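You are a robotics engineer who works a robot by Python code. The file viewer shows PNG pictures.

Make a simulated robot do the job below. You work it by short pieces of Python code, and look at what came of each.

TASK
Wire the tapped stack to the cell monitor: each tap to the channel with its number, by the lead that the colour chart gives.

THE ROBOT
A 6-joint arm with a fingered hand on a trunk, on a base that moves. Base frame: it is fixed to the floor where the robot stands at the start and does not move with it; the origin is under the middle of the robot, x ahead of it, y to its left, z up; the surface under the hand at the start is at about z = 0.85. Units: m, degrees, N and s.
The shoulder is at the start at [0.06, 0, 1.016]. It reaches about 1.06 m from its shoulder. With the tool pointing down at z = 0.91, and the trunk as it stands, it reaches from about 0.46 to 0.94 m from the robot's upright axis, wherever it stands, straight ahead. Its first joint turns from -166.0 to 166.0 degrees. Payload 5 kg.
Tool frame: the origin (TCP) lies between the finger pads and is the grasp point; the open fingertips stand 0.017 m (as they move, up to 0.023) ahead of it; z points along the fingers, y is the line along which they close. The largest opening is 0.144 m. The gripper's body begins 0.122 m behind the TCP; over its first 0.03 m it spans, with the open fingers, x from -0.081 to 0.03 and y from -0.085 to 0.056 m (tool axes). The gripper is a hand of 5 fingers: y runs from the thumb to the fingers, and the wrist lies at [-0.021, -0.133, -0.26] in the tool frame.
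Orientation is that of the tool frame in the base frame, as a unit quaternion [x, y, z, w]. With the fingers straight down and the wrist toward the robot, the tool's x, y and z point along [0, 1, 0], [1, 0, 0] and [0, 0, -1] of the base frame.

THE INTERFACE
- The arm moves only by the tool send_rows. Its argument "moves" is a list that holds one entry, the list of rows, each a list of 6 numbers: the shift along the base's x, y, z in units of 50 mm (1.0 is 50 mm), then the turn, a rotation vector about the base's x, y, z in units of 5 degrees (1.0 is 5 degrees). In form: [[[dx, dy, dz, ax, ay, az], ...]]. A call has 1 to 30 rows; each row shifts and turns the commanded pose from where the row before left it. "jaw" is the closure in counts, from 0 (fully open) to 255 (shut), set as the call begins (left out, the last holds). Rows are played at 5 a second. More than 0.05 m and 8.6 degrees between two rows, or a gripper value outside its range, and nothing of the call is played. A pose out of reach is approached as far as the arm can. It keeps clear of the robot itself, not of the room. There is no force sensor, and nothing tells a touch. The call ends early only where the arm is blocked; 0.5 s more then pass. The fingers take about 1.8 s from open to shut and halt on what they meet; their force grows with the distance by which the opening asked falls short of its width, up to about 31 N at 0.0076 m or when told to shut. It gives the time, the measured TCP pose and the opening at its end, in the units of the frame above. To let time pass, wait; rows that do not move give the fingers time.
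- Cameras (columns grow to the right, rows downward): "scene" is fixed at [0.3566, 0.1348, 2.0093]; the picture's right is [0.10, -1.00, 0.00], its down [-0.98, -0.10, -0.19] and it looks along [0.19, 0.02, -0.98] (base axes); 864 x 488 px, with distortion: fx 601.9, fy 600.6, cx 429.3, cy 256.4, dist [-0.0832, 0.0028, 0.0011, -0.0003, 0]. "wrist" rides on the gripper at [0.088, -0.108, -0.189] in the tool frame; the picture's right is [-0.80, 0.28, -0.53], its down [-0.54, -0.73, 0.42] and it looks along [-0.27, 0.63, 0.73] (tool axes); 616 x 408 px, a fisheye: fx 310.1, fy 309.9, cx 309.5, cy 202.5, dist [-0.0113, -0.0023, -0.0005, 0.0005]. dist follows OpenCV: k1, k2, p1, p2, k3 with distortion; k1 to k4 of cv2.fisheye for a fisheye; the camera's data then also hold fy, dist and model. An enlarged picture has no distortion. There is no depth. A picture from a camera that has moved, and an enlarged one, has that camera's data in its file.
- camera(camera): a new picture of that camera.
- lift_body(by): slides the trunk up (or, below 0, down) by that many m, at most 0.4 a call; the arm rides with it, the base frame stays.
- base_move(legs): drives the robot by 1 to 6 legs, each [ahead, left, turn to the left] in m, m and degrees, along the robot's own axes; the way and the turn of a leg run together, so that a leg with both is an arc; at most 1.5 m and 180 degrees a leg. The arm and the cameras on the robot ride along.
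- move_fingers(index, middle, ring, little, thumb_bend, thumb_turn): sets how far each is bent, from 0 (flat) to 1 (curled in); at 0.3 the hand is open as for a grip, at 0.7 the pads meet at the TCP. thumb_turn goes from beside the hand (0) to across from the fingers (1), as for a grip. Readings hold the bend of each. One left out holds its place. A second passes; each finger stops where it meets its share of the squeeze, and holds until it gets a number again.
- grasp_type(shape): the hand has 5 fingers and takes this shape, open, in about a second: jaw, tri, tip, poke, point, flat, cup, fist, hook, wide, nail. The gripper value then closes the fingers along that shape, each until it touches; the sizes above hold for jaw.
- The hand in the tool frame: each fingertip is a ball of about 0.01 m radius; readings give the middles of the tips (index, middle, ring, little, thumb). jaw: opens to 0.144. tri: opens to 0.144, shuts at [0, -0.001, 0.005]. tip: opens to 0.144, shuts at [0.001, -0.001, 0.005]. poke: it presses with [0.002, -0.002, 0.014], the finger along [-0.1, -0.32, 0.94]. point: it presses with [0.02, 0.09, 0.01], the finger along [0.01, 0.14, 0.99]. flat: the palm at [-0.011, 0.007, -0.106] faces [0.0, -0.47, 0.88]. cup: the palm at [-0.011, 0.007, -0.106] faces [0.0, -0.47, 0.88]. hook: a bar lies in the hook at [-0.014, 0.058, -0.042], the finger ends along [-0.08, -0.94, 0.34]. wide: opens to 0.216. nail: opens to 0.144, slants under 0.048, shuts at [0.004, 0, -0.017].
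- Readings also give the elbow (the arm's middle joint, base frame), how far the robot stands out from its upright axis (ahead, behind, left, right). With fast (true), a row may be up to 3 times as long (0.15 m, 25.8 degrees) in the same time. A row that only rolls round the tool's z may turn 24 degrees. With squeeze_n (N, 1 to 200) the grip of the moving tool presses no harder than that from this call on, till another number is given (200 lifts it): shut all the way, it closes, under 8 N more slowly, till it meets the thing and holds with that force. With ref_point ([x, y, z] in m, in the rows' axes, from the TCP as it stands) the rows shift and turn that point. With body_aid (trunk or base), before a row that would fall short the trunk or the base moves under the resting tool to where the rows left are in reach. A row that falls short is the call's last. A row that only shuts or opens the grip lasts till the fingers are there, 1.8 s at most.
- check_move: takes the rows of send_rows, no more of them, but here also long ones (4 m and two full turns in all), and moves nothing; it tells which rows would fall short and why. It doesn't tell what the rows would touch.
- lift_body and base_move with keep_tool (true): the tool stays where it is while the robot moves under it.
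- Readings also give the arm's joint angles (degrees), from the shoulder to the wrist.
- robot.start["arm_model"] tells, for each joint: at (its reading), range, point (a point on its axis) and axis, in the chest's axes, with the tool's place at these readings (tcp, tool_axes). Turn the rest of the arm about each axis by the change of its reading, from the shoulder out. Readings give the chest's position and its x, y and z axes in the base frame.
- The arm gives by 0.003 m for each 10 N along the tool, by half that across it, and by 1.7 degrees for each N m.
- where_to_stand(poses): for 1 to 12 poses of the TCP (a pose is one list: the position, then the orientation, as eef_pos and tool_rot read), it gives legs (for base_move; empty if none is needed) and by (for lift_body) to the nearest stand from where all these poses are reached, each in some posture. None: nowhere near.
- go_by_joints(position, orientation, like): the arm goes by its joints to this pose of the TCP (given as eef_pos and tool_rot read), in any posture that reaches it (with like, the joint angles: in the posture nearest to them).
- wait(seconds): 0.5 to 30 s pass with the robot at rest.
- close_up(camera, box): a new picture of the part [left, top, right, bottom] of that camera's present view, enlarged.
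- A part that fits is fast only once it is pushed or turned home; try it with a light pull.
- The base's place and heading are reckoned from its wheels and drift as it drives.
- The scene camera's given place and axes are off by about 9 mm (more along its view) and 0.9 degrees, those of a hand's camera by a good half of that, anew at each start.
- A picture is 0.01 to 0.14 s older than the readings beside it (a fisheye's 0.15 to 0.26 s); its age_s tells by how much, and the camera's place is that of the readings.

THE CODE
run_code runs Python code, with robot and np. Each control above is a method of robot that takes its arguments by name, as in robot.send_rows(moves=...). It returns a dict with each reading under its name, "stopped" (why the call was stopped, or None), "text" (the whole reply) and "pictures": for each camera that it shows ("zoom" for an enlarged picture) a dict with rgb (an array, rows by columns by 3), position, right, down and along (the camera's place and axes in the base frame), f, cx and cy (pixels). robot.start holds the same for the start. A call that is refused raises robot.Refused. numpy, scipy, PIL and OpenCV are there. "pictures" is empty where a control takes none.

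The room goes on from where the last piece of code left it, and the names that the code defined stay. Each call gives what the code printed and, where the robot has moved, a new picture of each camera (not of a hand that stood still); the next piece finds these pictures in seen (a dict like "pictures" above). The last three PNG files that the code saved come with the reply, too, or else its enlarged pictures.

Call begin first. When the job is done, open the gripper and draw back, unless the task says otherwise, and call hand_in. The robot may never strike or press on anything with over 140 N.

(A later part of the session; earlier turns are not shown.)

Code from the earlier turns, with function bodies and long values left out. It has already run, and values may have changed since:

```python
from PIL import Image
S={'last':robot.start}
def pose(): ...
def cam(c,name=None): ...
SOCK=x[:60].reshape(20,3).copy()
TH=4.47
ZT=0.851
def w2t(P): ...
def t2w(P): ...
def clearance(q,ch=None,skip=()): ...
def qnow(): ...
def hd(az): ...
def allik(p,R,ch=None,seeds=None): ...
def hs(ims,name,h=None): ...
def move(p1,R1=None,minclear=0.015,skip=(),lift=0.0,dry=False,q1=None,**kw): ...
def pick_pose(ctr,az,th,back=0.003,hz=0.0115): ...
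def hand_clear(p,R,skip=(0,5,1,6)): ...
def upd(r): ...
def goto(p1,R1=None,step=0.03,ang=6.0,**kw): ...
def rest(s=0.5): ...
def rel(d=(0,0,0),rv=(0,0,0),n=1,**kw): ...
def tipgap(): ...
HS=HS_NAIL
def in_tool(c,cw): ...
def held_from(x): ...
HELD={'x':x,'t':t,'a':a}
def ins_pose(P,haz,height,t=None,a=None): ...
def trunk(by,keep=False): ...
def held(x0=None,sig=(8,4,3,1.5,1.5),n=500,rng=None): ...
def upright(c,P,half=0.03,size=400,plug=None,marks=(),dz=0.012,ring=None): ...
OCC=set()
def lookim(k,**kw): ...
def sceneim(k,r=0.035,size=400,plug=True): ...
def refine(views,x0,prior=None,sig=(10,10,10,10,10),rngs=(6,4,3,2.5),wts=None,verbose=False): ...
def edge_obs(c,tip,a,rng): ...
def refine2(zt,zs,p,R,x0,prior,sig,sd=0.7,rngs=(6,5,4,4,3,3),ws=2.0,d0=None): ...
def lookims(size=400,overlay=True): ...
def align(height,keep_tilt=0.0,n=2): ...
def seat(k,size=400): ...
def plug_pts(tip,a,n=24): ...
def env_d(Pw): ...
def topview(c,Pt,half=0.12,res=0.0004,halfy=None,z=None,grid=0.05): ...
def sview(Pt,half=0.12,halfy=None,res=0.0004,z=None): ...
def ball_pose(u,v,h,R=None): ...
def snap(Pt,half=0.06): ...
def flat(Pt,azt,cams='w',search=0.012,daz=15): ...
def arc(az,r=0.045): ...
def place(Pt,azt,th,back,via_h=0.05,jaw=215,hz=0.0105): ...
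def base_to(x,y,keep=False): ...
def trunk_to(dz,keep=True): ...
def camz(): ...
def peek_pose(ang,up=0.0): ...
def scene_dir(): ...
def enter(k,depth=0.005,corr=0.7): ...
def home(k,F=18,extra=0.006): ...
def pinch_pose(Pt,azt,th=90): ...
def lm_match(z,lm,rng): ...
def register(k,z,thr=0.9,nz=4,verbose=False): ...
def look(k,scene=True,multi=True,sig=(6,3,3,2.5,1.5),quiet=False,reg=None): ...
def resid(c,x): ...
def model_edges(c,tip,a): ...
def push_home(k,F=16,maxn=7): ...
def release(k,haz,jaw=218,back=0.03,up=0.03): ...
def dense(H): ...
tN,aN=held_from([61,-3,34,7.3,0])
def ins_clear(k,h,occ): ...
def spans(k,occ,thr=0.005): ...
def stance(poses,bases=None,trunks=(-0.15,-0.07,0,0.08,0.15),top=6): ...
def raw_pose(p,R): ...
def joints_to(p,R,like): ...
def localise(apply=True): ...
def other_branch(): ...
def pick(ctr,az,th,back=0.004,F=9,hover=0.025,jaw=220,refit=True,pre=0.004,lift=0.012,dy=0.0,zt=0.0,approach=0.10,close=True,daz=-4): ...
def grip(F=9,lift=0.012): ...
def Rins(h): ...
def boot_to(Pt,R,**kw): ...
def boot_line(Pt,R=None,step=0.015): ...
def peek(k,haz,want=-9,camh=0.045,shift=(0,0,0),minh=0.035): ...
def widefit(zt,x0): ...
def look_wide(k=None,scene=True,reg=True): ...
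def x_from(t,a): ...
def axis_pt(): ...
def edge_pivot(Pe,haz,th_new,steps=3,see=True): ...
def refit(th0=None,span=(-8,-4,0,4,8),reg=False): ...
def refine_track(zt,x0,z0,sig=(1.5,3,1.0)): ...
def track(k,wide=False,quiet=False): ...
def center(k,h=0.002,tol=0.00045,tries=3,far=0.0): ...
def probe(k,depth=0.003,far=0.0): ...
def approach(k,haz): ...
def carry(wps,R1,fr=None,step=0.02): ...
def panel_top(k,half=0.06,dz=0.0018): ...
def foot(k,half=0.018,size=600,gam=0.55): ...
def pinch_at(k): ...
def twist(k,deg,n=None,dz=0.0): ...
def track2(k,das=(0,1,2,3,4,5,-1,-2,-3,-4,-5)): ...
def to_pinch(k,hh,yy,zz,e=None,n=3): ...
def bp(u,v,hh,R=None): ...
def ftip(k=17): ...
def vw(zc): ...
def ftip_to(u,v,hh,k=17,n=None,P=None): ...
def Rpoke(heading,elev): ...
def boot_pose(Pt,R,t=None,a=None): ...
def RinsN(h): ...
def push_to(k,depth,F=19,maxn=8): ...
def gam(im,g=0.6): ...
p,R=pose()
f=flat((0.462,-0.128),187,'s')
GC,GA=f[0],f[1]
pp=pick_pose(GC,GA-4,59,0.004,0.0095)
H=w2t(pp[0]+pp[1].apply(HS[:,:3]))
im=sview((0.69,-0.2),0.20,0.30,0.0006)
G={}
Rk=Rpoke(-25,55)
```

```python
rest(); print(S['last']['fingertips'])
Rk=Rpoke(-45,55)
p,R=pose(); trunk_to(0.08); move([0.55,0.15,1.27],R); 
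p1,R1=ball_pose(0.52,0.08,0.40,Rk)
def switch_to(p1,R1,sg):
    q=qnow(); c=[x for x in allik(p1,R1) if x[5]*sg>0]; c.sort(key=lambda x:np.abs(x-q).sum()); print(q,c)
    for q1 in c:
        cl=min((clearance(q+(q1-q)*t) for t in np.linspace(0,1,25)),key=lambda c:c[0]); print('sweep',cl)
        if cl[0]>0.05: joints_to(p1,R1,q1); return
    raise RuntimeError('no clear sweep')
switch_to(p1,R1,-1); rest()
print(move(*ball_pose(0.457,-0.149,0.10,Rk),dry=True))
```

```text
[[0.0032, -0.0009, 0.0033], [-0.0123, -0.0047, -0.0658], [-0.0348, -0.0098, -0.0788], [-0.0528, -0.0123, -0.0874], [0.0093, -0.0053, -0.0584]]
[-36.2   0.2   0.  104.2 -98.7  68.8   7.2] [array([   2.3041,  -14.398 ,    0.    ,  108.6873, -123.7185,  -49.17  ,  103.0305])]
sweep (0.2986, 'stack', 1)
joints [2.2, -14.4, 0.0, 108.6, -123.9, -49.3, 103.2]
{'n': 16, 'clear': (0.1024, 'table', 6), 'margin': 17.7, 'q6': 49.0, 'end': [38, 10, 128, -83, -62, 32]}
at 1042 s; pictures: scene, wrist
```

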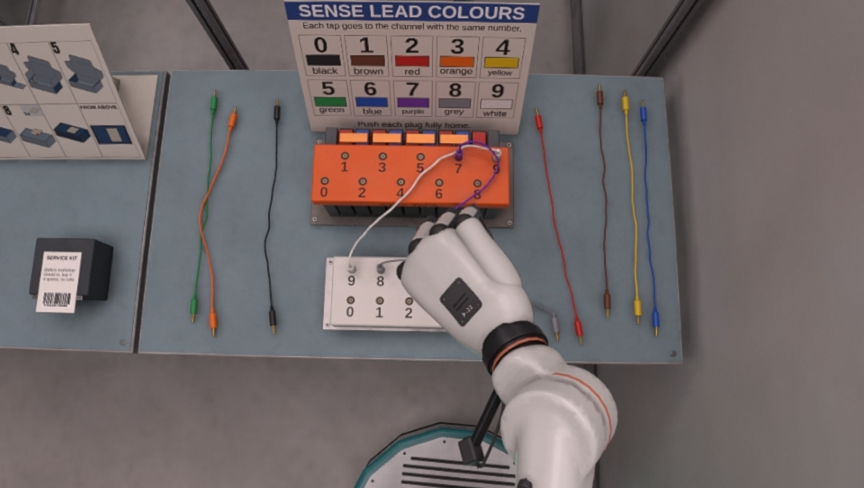

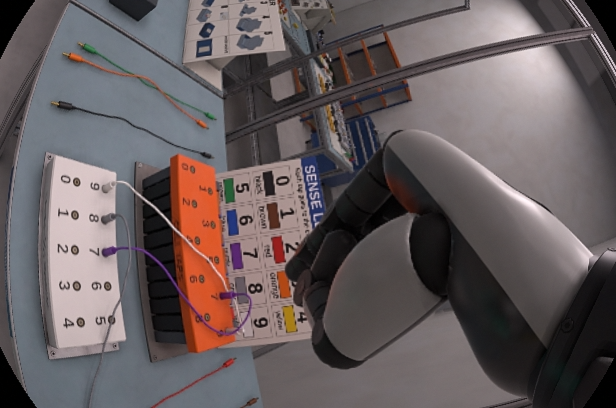

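```python
localise()
move(*ball_pose(0.46,-0.149,0.10,Rk)); goto(*ball_pose(0.46,-0.149,0.03,Rk),step=0.02); rest()
def ftipw():
    pc,Rc,_=camz(); P=w2t(pc+Rc@np.array(S['last']['fingertips'][0]))-[0,0,ZT]; print('tip',np.round(P,4)); return P
def ftw(u,v,hh,n=None):
    P=ftipw(); d=t2w(np.array([u,v,hh])-P); rel(d,n=n or max(2,int(np.linalg.norm(d)/0.008))); rest()
ftw(0.46,-0.149,0.0112); ims=[snap((0.48,-0.17))]
ftw(0.46,-0.192,0.0112); ims.append(snap((0.48,-0.17)))
ftw(0.46,-0.18,0.035); ftipw(); ims.append(snap((0.48,-0.17)))
hs(ims,'a.png')
```

```text
localise n 14 shift mm [ 2.  -0.5 -0.2] deg [-0.04 -0.02 -0.09] rms 0.32
tip [ 0.4595 -0.1462  0.029 ]
tip [ 0.4608 -0.1496  0.0121]
tip [ 0.4597 -0.1925  0.0103]
tip [ 0.4593 -0.178   0.036 ]
at 1053 s; pictures: scene, wrist, a.png
```

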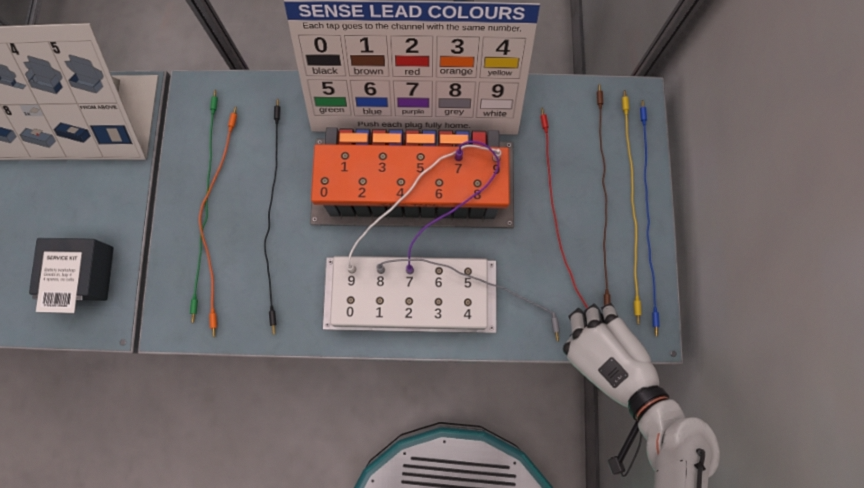

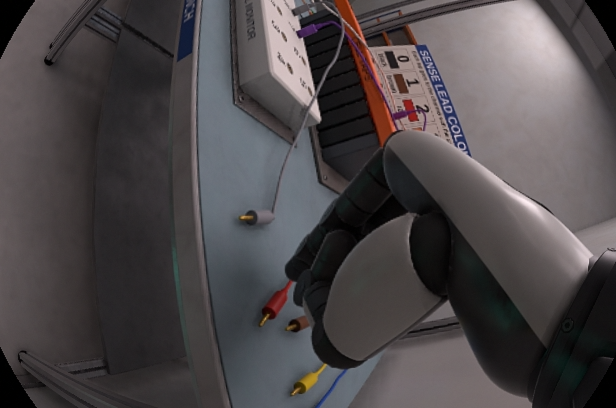

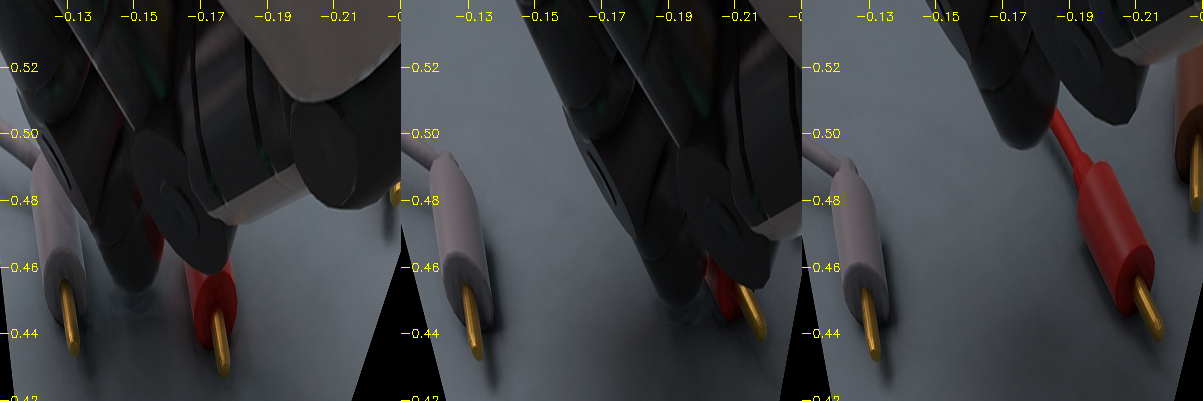

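```python
rel([0,0.06,0.13],n=5); upd(robot.grasp_type(shape='nail')); rel(jaw=220,squeeze_n=9); rest()
f=flat((0.463,-0.128),187,'w'); GC,GA=f[0],f[1]
pp=pick_pose(GC,GA-4,59,0.004,0.0095)
print(move(pp[0]+[0,0.04,0.16],pp[1],dry=True)); move(pp[0]+[0,0.04,0.16],pp[1]); print(move(pp[0]+[0,0,0.03],pp[1],dry=True,minclear=0.003))
move(pp[0]+[0,0,0.03],pp[1],minclear=0.003); rest()
f2=flat(w2t(GC)[:2],GA-TH,'w',search=0.006,daz=6)
hs([f[3],f2[3],snap((0.47,-0.14))],'a.png',400)
```

```text
flat w [ 0.4636 -0.1264] az_t 188.0 score 6.1
{'n': 16, 'clear': (0.1027, 'wall', 26), 'margin': 12.3, 'q6': 63.0, 'end': [16, 50, 55, -92, -152, 142]}
{'n': 6, 'clear': (0.0291, 'table', 0), 'margin': 16.4, 'q6': 134.0, 'end': [19, 61, 55, -109, -134, 121]}
flat w [ 0.4637 -0.1291] az_t 188.0 score 6.6
at 1064 s; pictures: scene, wrist, a.png
```

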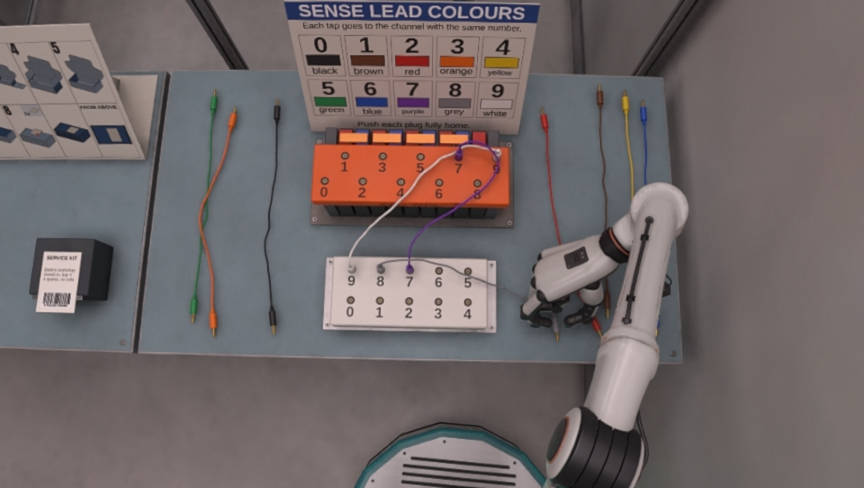

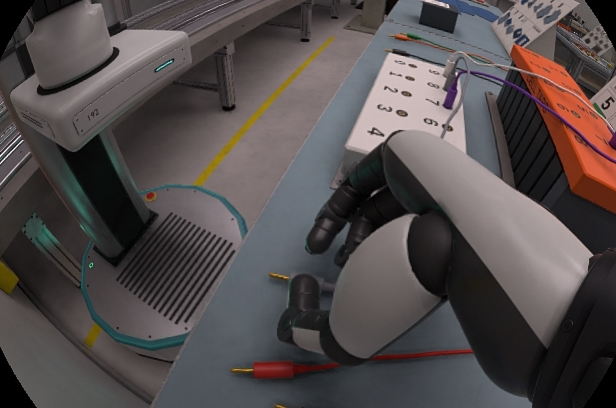

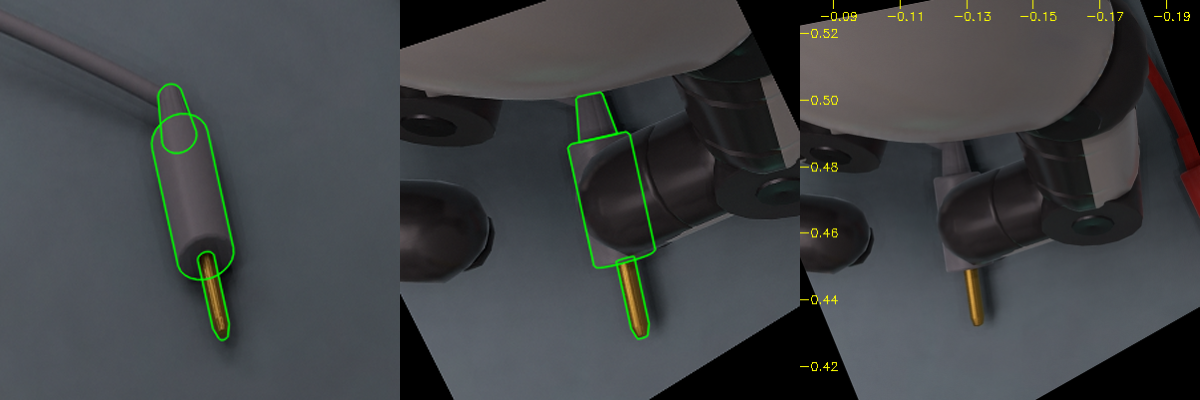

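```python
ims=pick(f2[0],f2[1],59,back=0.004,approach=0,refit=False,hover=0.025,close=False,jaw=None)
f3=flat(w2t(f2[0])[:2],f2[1]-TH,'w',search=0.008,daz=12)
hs(ims+[f3[3]],'a.png',400)
```

```text
down [ 2.4 -0.4 -0.1]
flat w [ 0.4652 -0.1269] az_t 188.0 score 8.8
at 1068 s; pictures: scene, wrist, a.png
```

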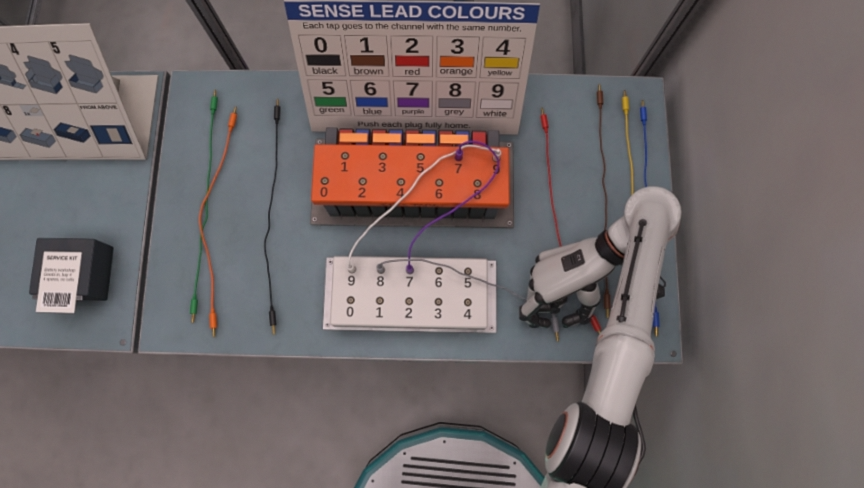

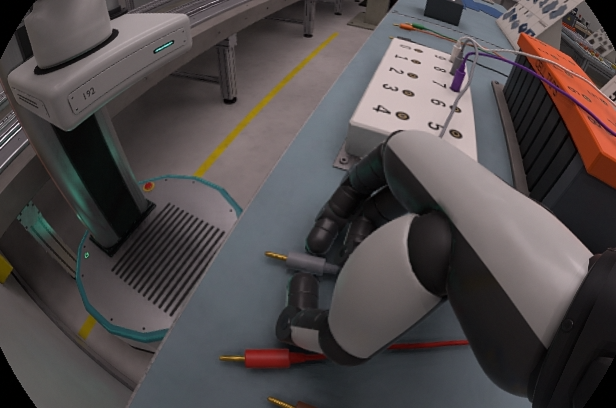

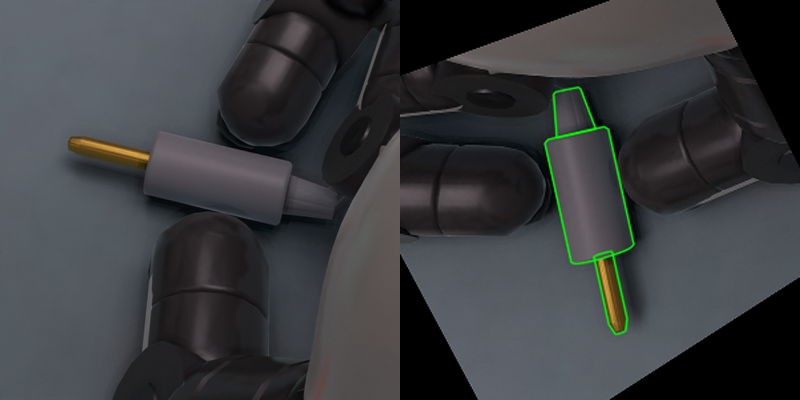

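```python
i0=grip(9)
K,HAZ=18,190
R=pose()[1]
carry([(0.495,-0.095,0.93),(0.53,-0.06,1.0),(0.60,-0.02,1.06),(0.68,0.02,1.09)],Rins(HAZ),fr=[0.0,0.3,0.7,1.0]); rest()
i1=refit(); print(qnow(),tipgap())
hs(i0+[i1,sview((0.64,0.08),0.18,0.15,0.0007,z=0.98)],'a.png',420)
```

```text
grip gap 29.5 28.2 z [ 1.4 -1.  11. ]
look lm []  d [0. 0. 0.] held [56.9 -7.3 36.4  6.5 -2.3] [60.] gap 28.2
refit [([59.9, -8.3, 35.9, 7.3, -2.3], 61), ([57.8, -7.2, 36.1, 7.7, -2.1], 56), ([57.8, -7.2, 36.1, 7.7, -2.1], 56), ([52.5, -4.3, 36.7, 5.2, -3.3], 48)]
[ 14.3  26.9   0.   95.5 -77.4 -71.9  20.6] 28.6
at 1079 s; pictures: scene, wrist, a.png
```

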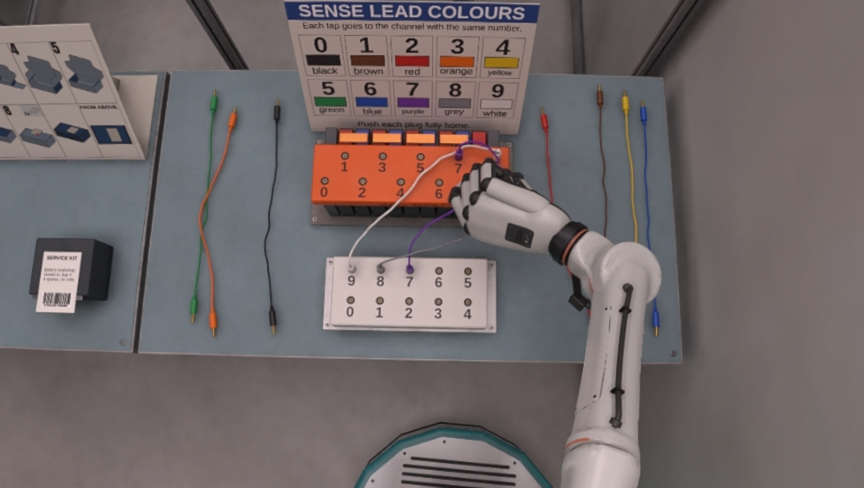

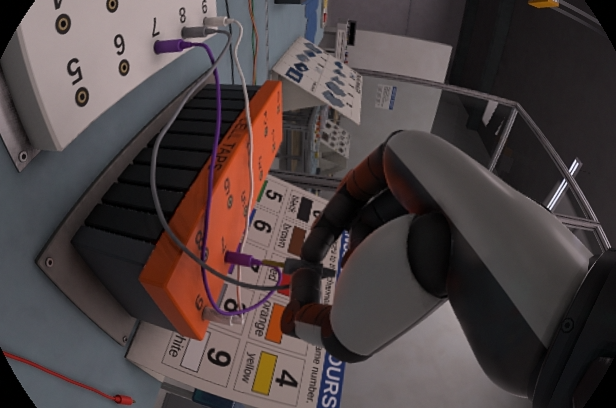

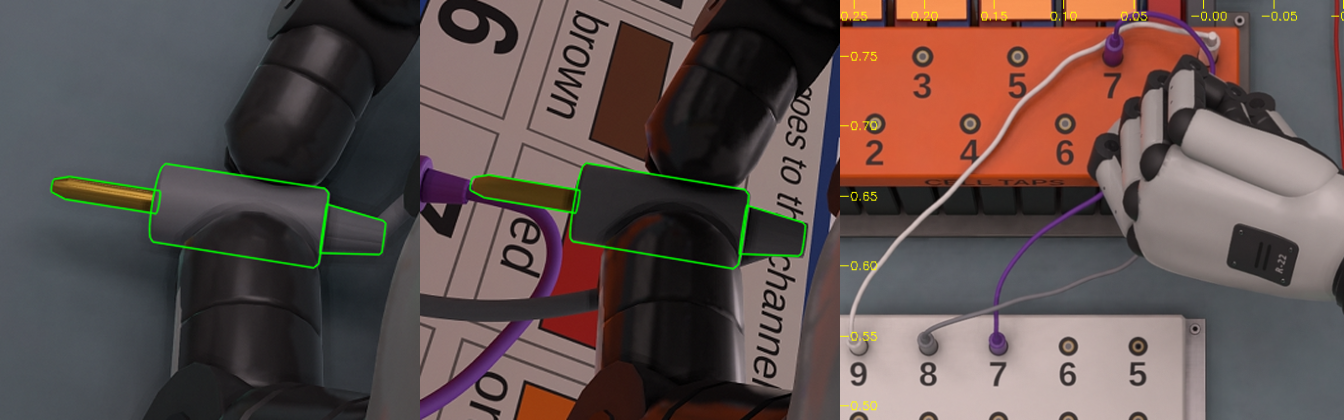

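```python
ims=peek(K,HAZ,want=-9-0.8*max(0,60-HELD['x'][0]))
hs(ims+[gam(cam('wrist')['rgb'],0.8)],'a.png',400)
```

```text
peek ang -28 up 0.071 [-6.5 13.9]
look lm [12] [0.19 0.13 0.05] d [-0.  -0.1 -0. ] held [59.8 -7.7 35.8  6.  -2.8] [59. 40.] gap 27.2
[([59.8, -7.7, 35.8, 6.0, -2.8], 138), ([59.8, -7.7, 35.8, 6.0, -2.8], 138), ([59.8, -7.7, 35.8, 6.0, -2.8], 138), ([59.8, -7.7, 35.8, 6.0, -2.8], 138)]
at 1081 s; pictures: scene, wrist, a.png
```

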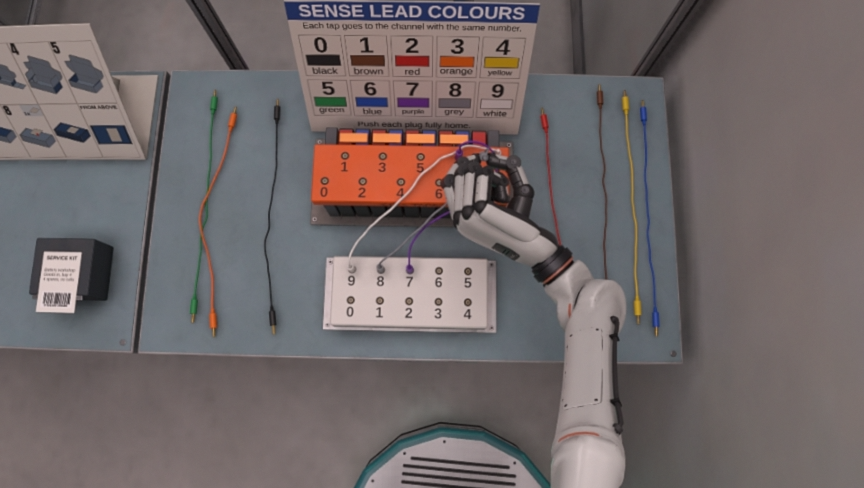

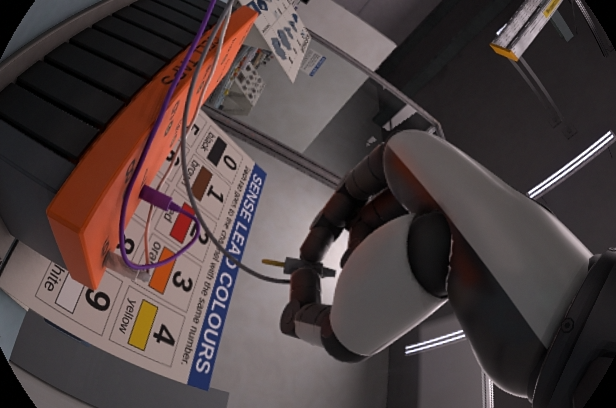

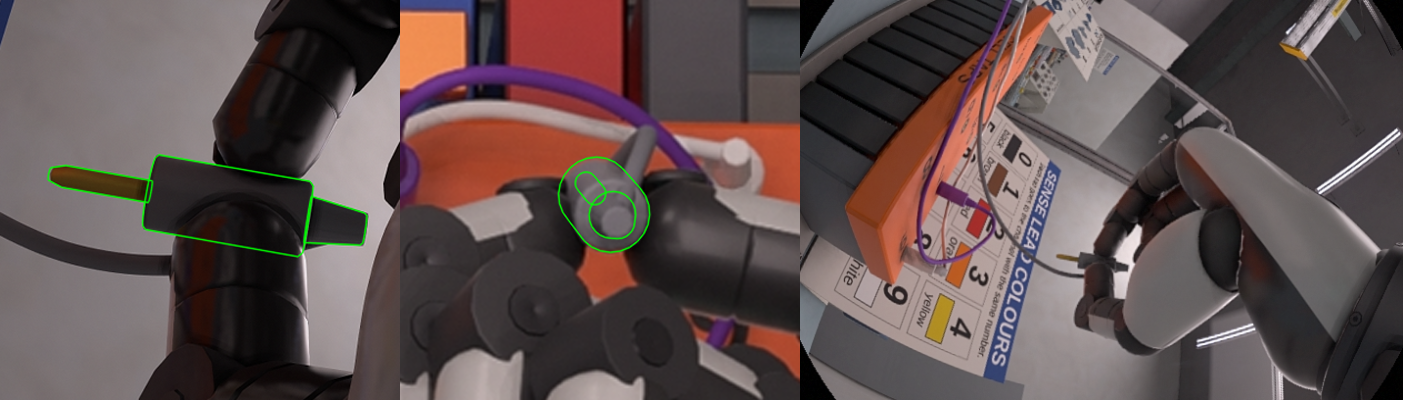

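```python
for hh in (200,210,220,230): print(hh,round(ins_clear(18,hh,OCC)*1000,1),move(*ins_pose(SOCK[18],hh,0.03),dry=True)['end'])
HAZ=215
move(*ins_pose(SOCK[18]+t2w([0.004,0.004,0]),HAZ,0.055)); rest(); track(K); a=gam(foot(K,half=0.07),1.2)
goto(*ins_pose(SOCK[18]+t2w([0.004,0.004,0]),HAZ,0.025),step=0.01); rest(); track(K)
hs(list(panel_top(K))+[gam(cam('wrist')['rgb'],0.8)],'a.png',420)
```

```text
200 32.8 [15, 37, 85, -76, -83, 21]
210 24.9 [16, 44, 74, -77, -96, 29]
220 16.2 [16, 52, 60, -74, -111, 38]
230 7.4 [15, 63, 39, -66, -129, 54]
track lm [18] 0.07 held [59.4 -7.9 35.7  6.  -2.8] [59.] gap 27.2 | far,left,z [ 6.6  0.6 55.1] tilt [0.3 0.4]
track lm [18] 0.07 held [59.5 -7.9 35.7  6.  -2.8] [59.] gap 27.2 | far,left,z [ 5.   1.7 24.5] tilt [ 0.2 -0. ]
at 1086 s; pictures: scene, wrist, a.png
```

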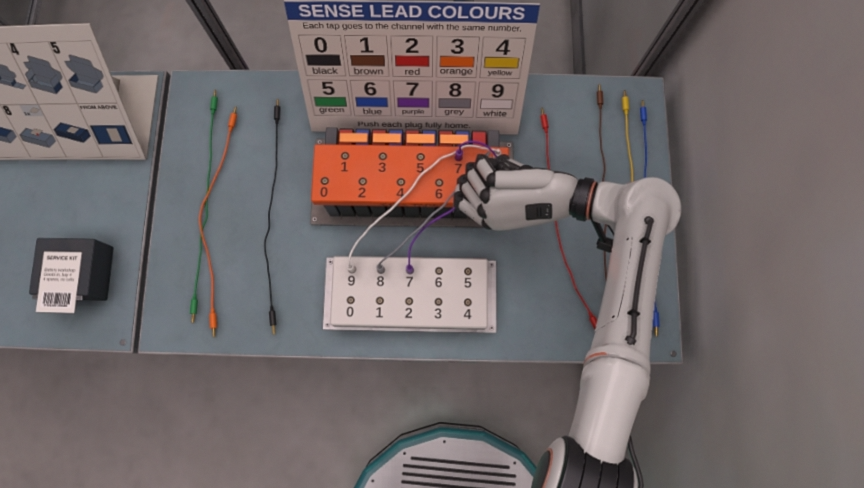

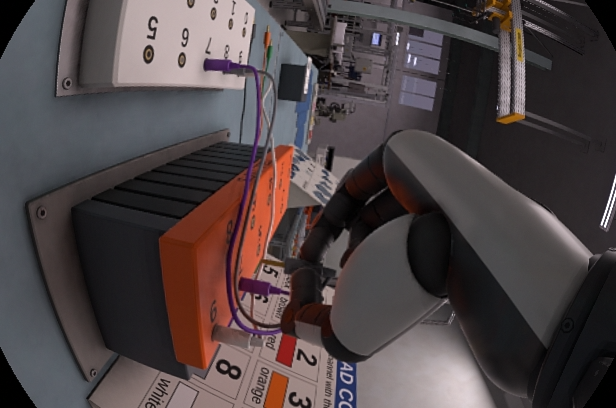

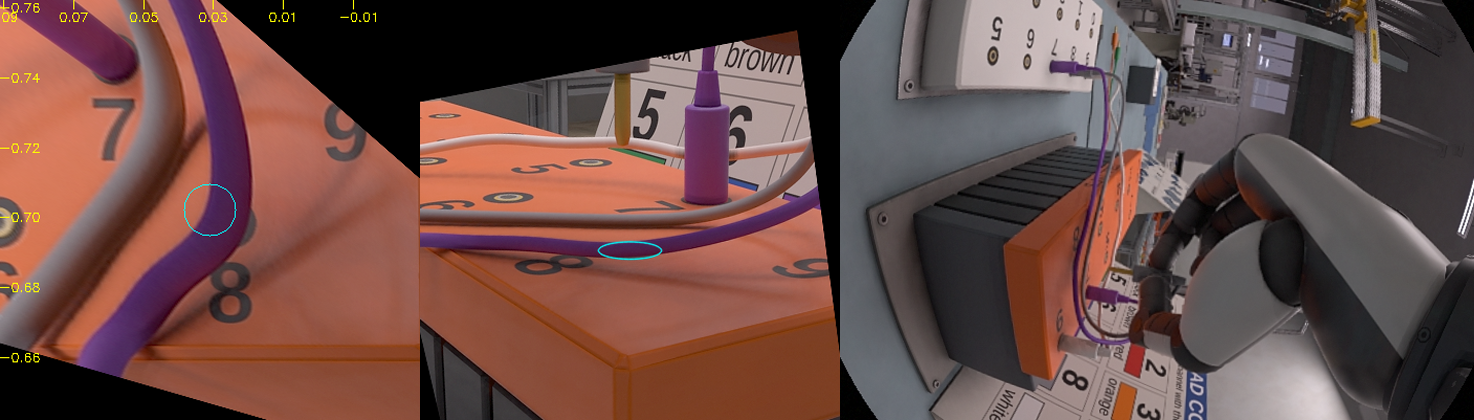

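```python
align(0.012,keep_tilt=0.5); track(K)
hs(list(panel_top(K))+[foot(K,half=0.04)],'a.png',420)
```

```text
track lm [18] 0.08 held [59.4 -7.9 35.6  6.  -2.8] [58.] gap 27.2 | far,left,z [ 0.3 -0.7 12.1] tilt [0.3 0. ]
at 1087 s; pictures: scene, wrist, a.png
```

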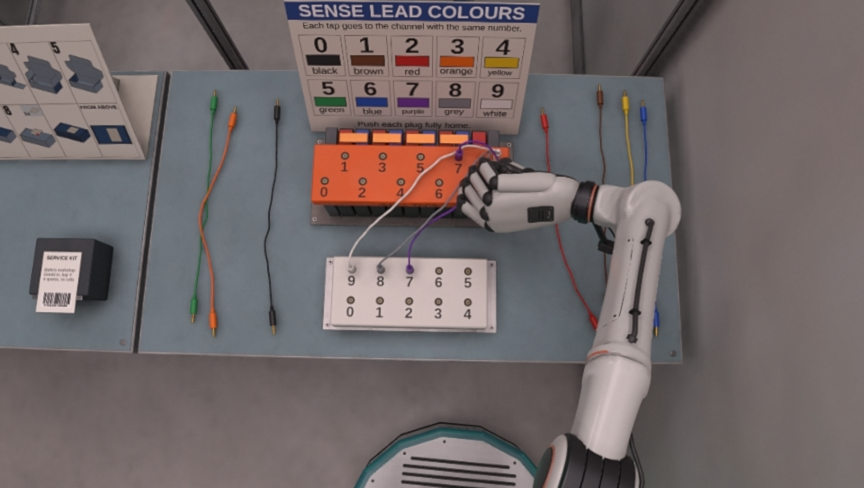

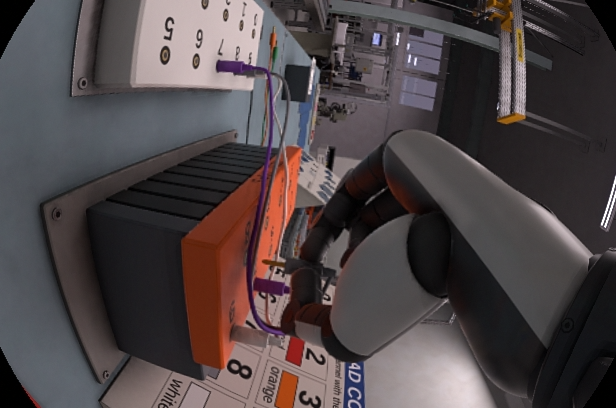

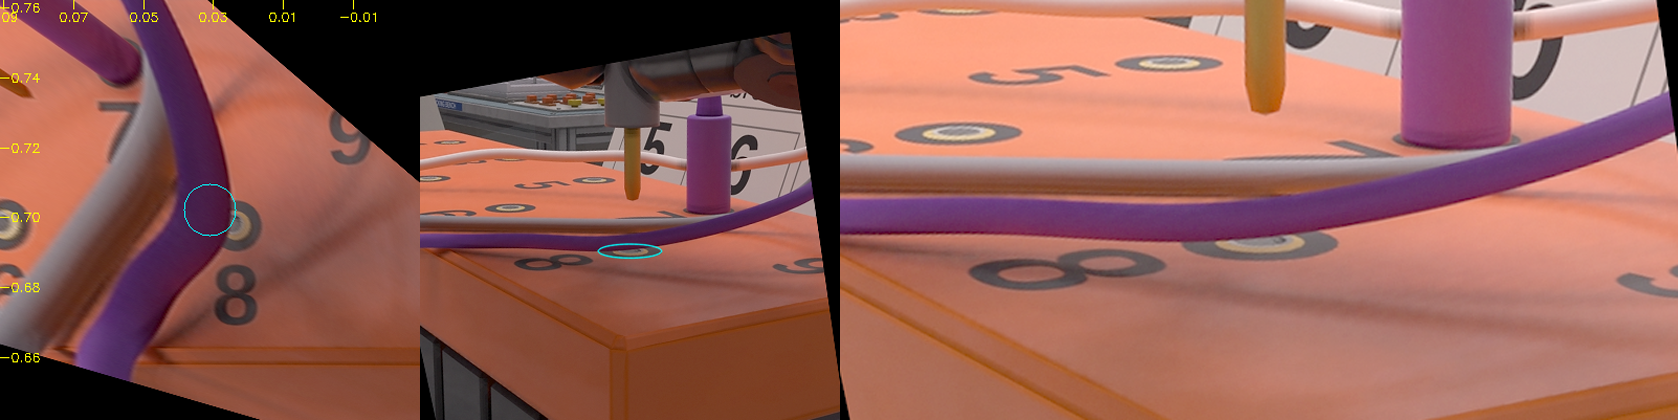

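```python
align(0.003,keep_tilt=0.5); track(K); center(K); a=foot(K,half=0.03); ok=probe(K)
hs([a]+lookims(420)+[foot(K,half=0.03)],'a.png',340)
```

```text
track lm [19] 0.07 held [59.3 -7.9 35.6  6.  -2.8] [53.] gap 27.2 | far,left,z [-0.3 -0.1  3. ] tilt [0.5 0. ]
track lm [15] 0.06 held [59.3 -7.9 35.6  6.  -2.8] [44.] gap 27.2 | far,left,z [-0.1 -0.1 -3. ] tilt [0.4 0. ]
probe True
at 1090 s; pictures: scene, wrist, a.png
```

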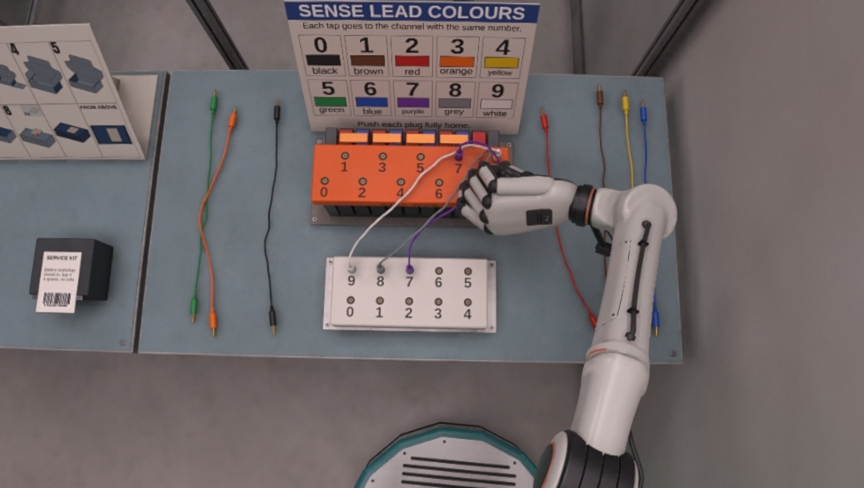

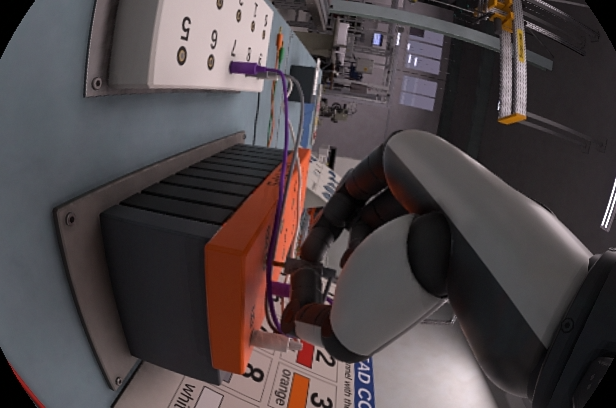

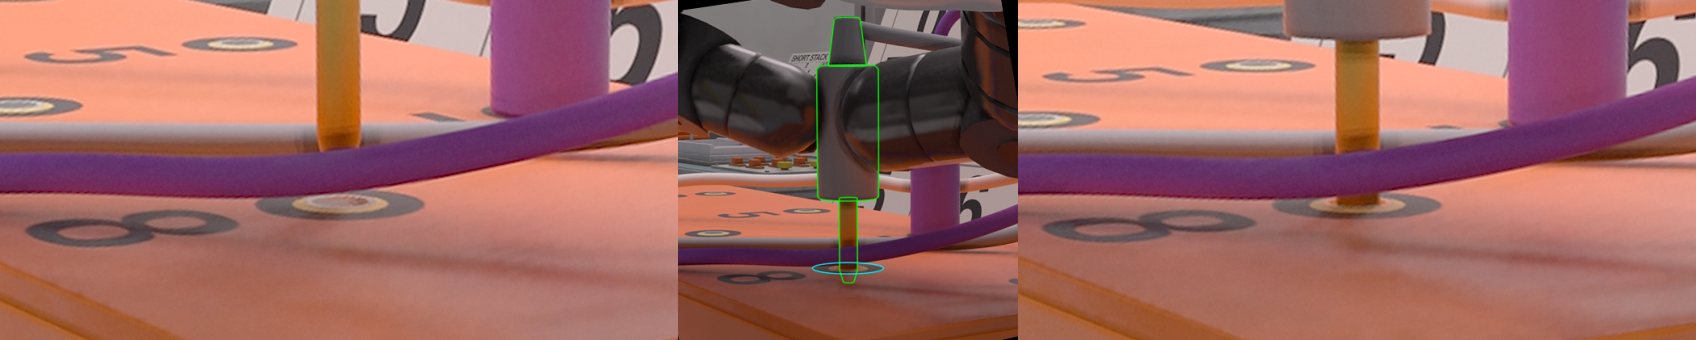

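```python
push_to(K,0.0095); a=foot(K,half=0.03)
push_to(K,0.0173,maxn=7); b=foot(K,half=0.03)
Image.fromarray(np.vstack([a,b])).save('a.png')
```

```text
track lm [11] 0.07 held [60.1 -7.6 35.1  6.  -3.1] [39.] gap 26.5 | far,left,z [-1.  -0.  -6.5] tilt [-0.4 -0.2]
track lm [12] 0.08 held [60.4 -7.4 35.   6.  -3. ] [36.] gap 26.2 | far,left,z [-0.6 -0.  -9.7] tilt [-0.7 -0.3]
track lm [10] 0.29 held [60.2 -7.5 35.   6.  -2.9] [29.] gap 26.2 | far,left,z [ -0.1  -0.1 -12.2] tilt [-0.5 -0.2]
track lm [8] 0.33 held [59.8 -7.7 34.9  6.  -2.9] [23.] gap 26.2 | far,left,z [  0.    0.  -14.2] tilt [ 0.1 -0.3]
track lm [9] 0.28 held [60.1 -7.6 34.7  6.  -2.9] [28.] gap 26.6 | far,left,z [ -0.4  -0.1 -14.8] tilt [-0.2 -0.4]
track lm [9] 0.3 held [60.  -7.6 34.1  6.  -3.1] [23.] gap 26.3 | far,left,z [ -1.   -0.2 -18.8] tilt [-0.1 -0.3]
at 1098 s; pictures: scene, wrist, a.png
```

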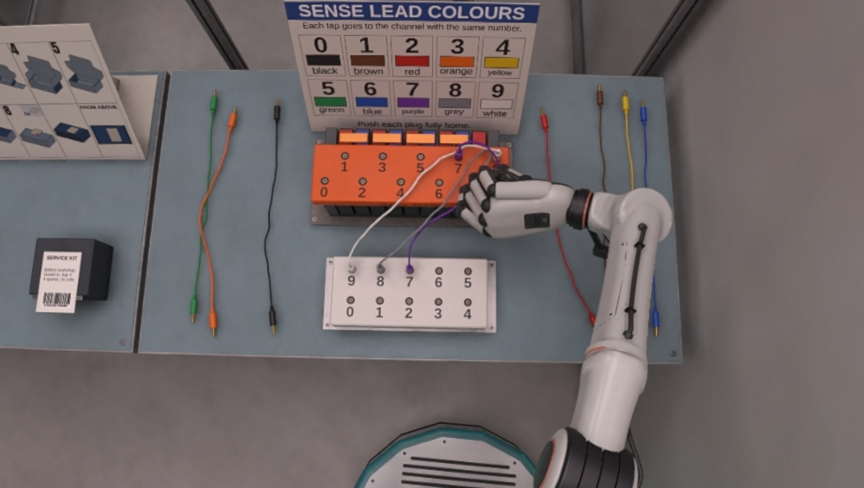

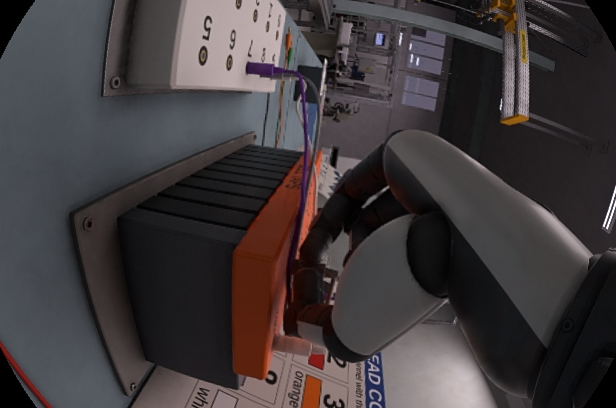

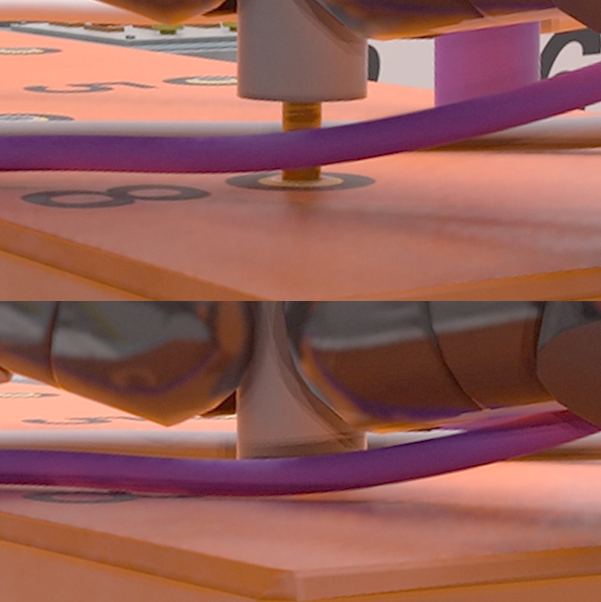

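```python
def let_go(k,haz,unload=0.004,back=0.012):
    h=hd(haz); rel([0,0,unload]); rel(jaw=220,squeeze_n=9); rest(); OCC.add(k)
    rel(h*back+[0,0,0.006],n=3); rel(h*back+[0,0,0.016],n=3); rest()
    s=seat(k,300); return [foot(k),s[0]]
a=let_go(K,HAZ); h=hd(HAZ)
rel(h*0.02+[0,0,0.025],n=3); rest(); s=seat(K,300); a.append(foot(K))
rel(h*0.03+[0,0,0.06],n=3); rest(); p,R=pose(); move(p+[-0.05,-0.06,0.05],R); rest()
hs(a,'a.png',300); hs([sview((0.64,0.12),0.20,0.19,0.0005,z=0.96)],'b.png')
```

```text
seat view 18 [20, 20] [-0.5  1.  -0.3]
seat view 18 [26, 26] [-1.7  0.9  0.3]
at 1108 s; pictures: scene, wrist, a.png, b.png
```

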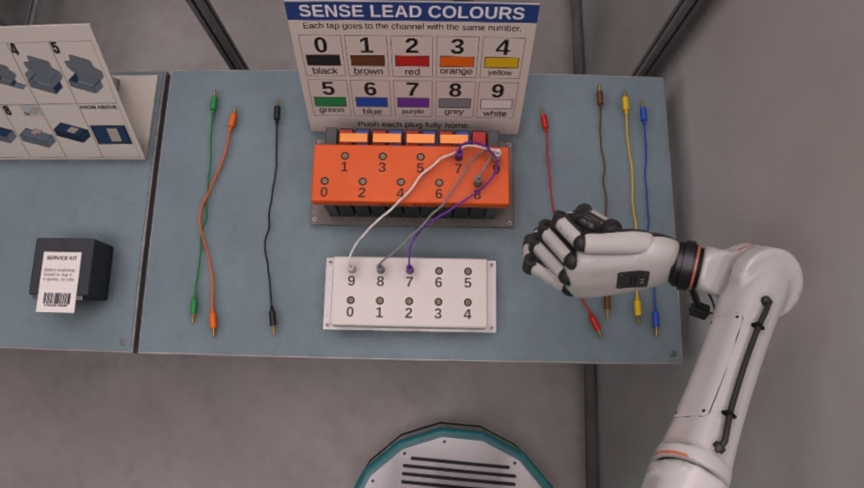

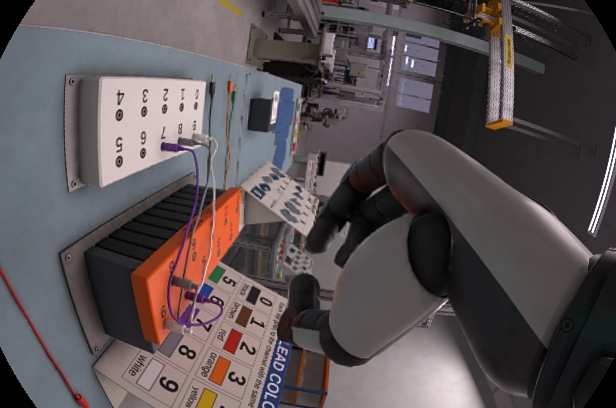

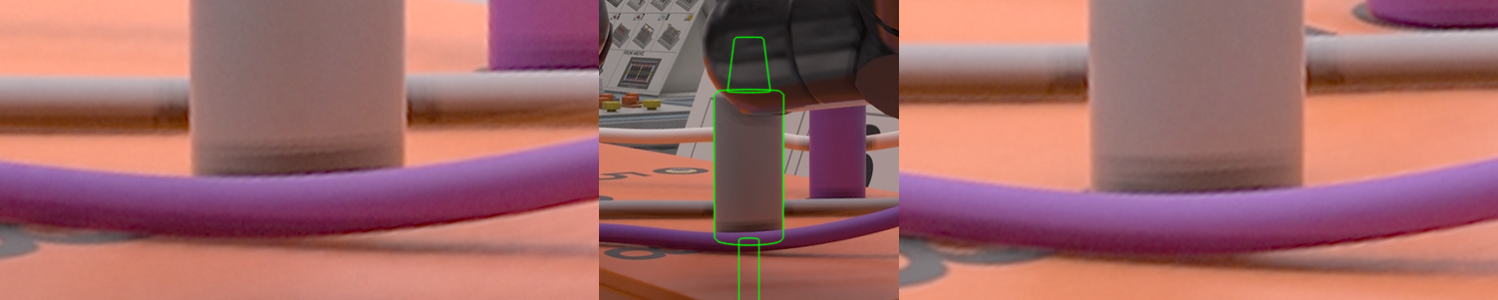

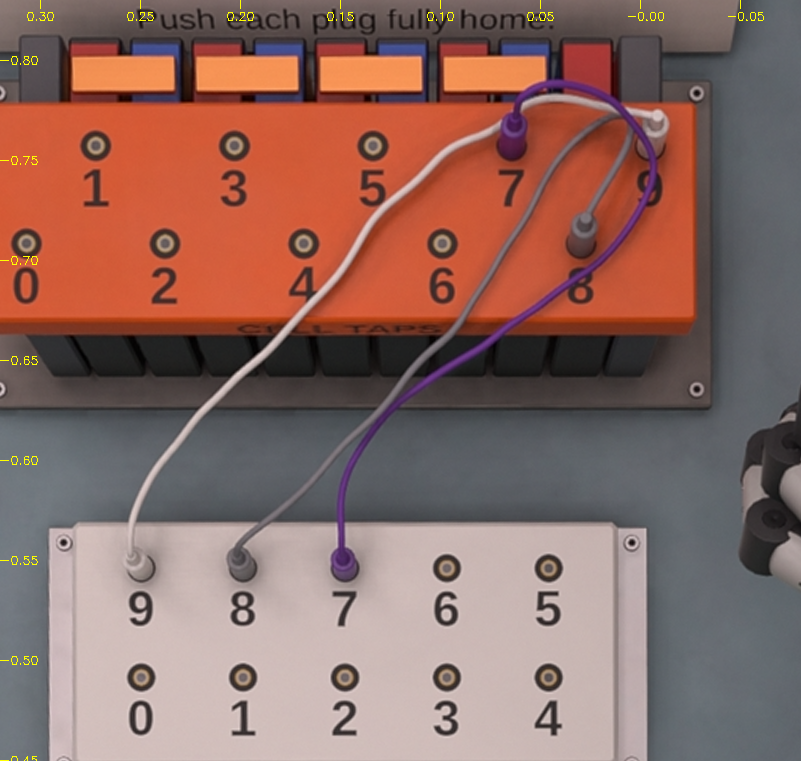

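```python
p,R=pose(); move([0.55,0.12,1.25],R)
f=flat((0.9005,-0.3215),0,'s'); GC,GA=f[0],f[1]
pp=pick_pose(GC,GA-4,59,0.004,0.0095); print(hand_clear(*pp),hand_clear(*pp,skip=[0,1,5,6,10,11,12,13,14,15]))
hi=boot_pose((0.53,-0.27,1.30),pp[1]); print(hand_clear(*hi))
for hh in (100,120):
    print(hh); stance([pp,hi,boot_pose((0.45,-0.06,1.25),RinsN(90)),ins_pose(SOCK[16],hh,-0.018,tN,aN)],bases=[(-0.098,0.027),(0,0.0),(-0.05,0.0),(-0.1,-0.04)],top=5)
```

```text
flat s [ 0.9005 -0.3214] az_t -0.0 score 8.6
(0.0045, 'table', 14) (0.0101, 'wall', 2)
(0.0608, 'wall', 2)
100
(254, (0, 0.0), 0.15, [[9, 73, 49, 133, -44, -37], [14, -12, 110, 157, -59, -62], [-36, -18, 135, 133, -90, -108], [-36, 41, 97, 115, -76, -93]])
(328, (0, 0.0), 0.15, [[9, 73, 49, -70, 44, 121], [14, -12, 110, -54, 59, 87], [-36, -18, 135, -100, 90, 19], [-36, 42, 97, -108, 76, 44]])
(340, (0, 0.0), -0.07, [[9, 55, 49, -59, 57, 97], [14, -4, 70, -57, 92, 56], [-36, -21, 107, -102, 104, -18], [-36, 23, 90, -99, 81, 16]])
(340, (0, 0.0), 0.08, [[9, 65, 52, -66, 47, 115], [14, -12, 100, -53, 68, 76], [-36, -21, 128, -100, 95, 6], [-36, 34, 97, -105, 77, 36]])
(341, (0, 0.0), 0, [[9, 59, 52, -62, 51, 106], [14, -9, 86, -54, 80, 66], [-36, -23, 118, -100, 100, -7], [-36, 28, 94, -102, 78, 26]])
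120
(306, (0, 0.0), 0.15, [[9, 73, 49, 133, -44, -37], [14, -12, 110, 157, -59, -62], [-36, -18, 135, 133, -90, -108], [-33, 32, 114, 85, -60, -87]])
(374, (0, 0.0), -0.07, [[9, 55, 49, -59, 57, 97], [14, -4, 70, -57, 92, 56], [-36, -21, 107, -102, 104, -18], [-33, 11, 107, -102, 55, 26]])
(380, (0, 0.0), 0.15, [[9, 73, 49, -70, 44, 121], [14, -12, 110, -54, 59, 87], [-36, -18, 135, -100, 90, 19], [-33, 32, 113, -128, 60, 61]])
(385, (0, 0.0), -0.15, [[9, 54, 40, -57, 66, 86], [14, 7, 43, -64, 110, 40], [-36, -18, 93, -104, 110, -31], [-33, 7, 100, -92, 56, 11]])
(386, (0, 0.0), 0, [[9, 59, 52, -62, 51, 106], [14, -9, 86, -54, 80, 66], [-36, -23, 118, -100, 100, -7], [-33, 16, 111, -110, 55, 39]])
at 1110 s; pictures: scene, wrist, 2662_zoom.png
```

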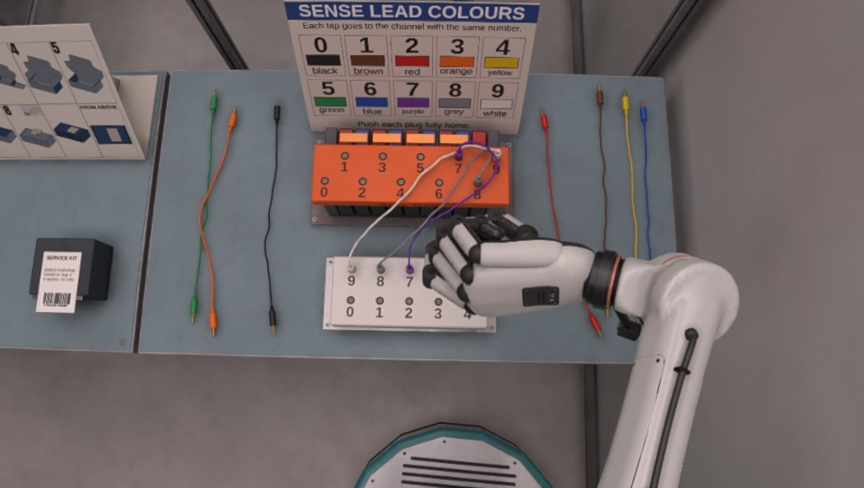

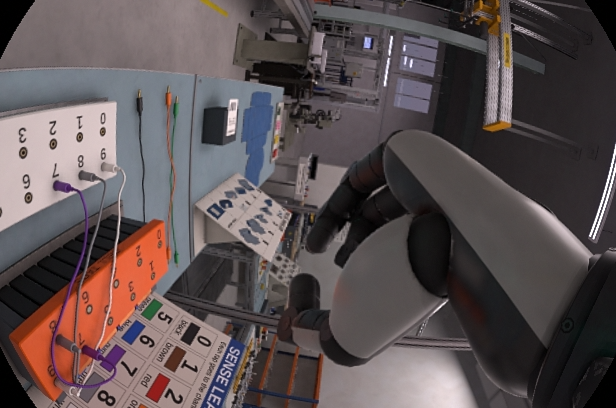

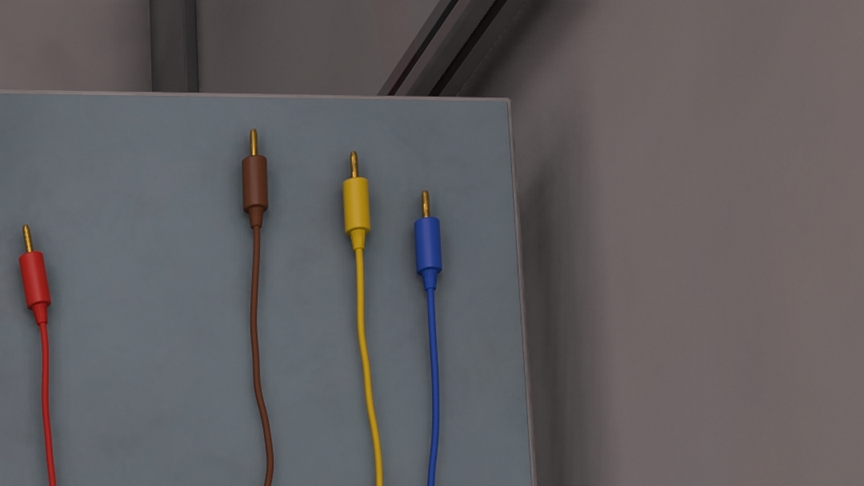

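```python
base_to(0,0.0,keep=True); trunk_to(0.0); rest(); localise()
switch_to(np.array([0.60,0.0,1.27]),pp[1],1); rest(); localise()
print(move(pp[0]+[-0.06,0.08,0.16],pp[1],dry=True)); move(pp[0]+[-0.06,0.08,0.16],pp[1]); rel(jaw=225,squeeze_n=9)
print(move(pp[0]+[0,0.005,0.03],pp[1],dry=True,minclear=0.003)); move(pp[0]+[0,0.005,0.03],pp[1],minclear=0.003,step=0.02); rest()
f2=flat(w2t(GC)[:2],GA-TH,'w',search=0.008,daz=6); print(tipgap())
hs([f2[3],snap((0.89,-0.31))],'a.png',400)
```

```text
base [ 0.    -0.001  1.095]
localise n 12 shift mm [-1.2  1.5  1.6] deg [ 0.02 -0.19 -0.14] rms 0.8
[  17.2   -5.6    0.   100.   -71.  -115.    57.7] [array([-18.7618,  -4.301 ,   0.    ,  84.5446, -76.7706, 102.8901,  84.6958])]
sweep (0.1868, 'wall', 26)
joints [-18.5, -4.3, 0.0, 84.3, -76.6, 103.2, 84.2]
localise: too few
{'n': 17, 'clear': (0.0945, 'wall', 2), 'margin': 60.4, 'q6': 62.1, 'end': [3, 37, 66, -63, 62, 101]}
{'n': 7, 'clear': (0.0151, 'wall', 2), 'margin': 49.0, 'q6': 53.8, 'end': [9, 57, 51, -61, 54, 102]}
flat w [ 0.9006 -0.3213] az_t -0.5 score 8.5
39.2
at 1132 s; pictures: scene, wrist, a.png
```

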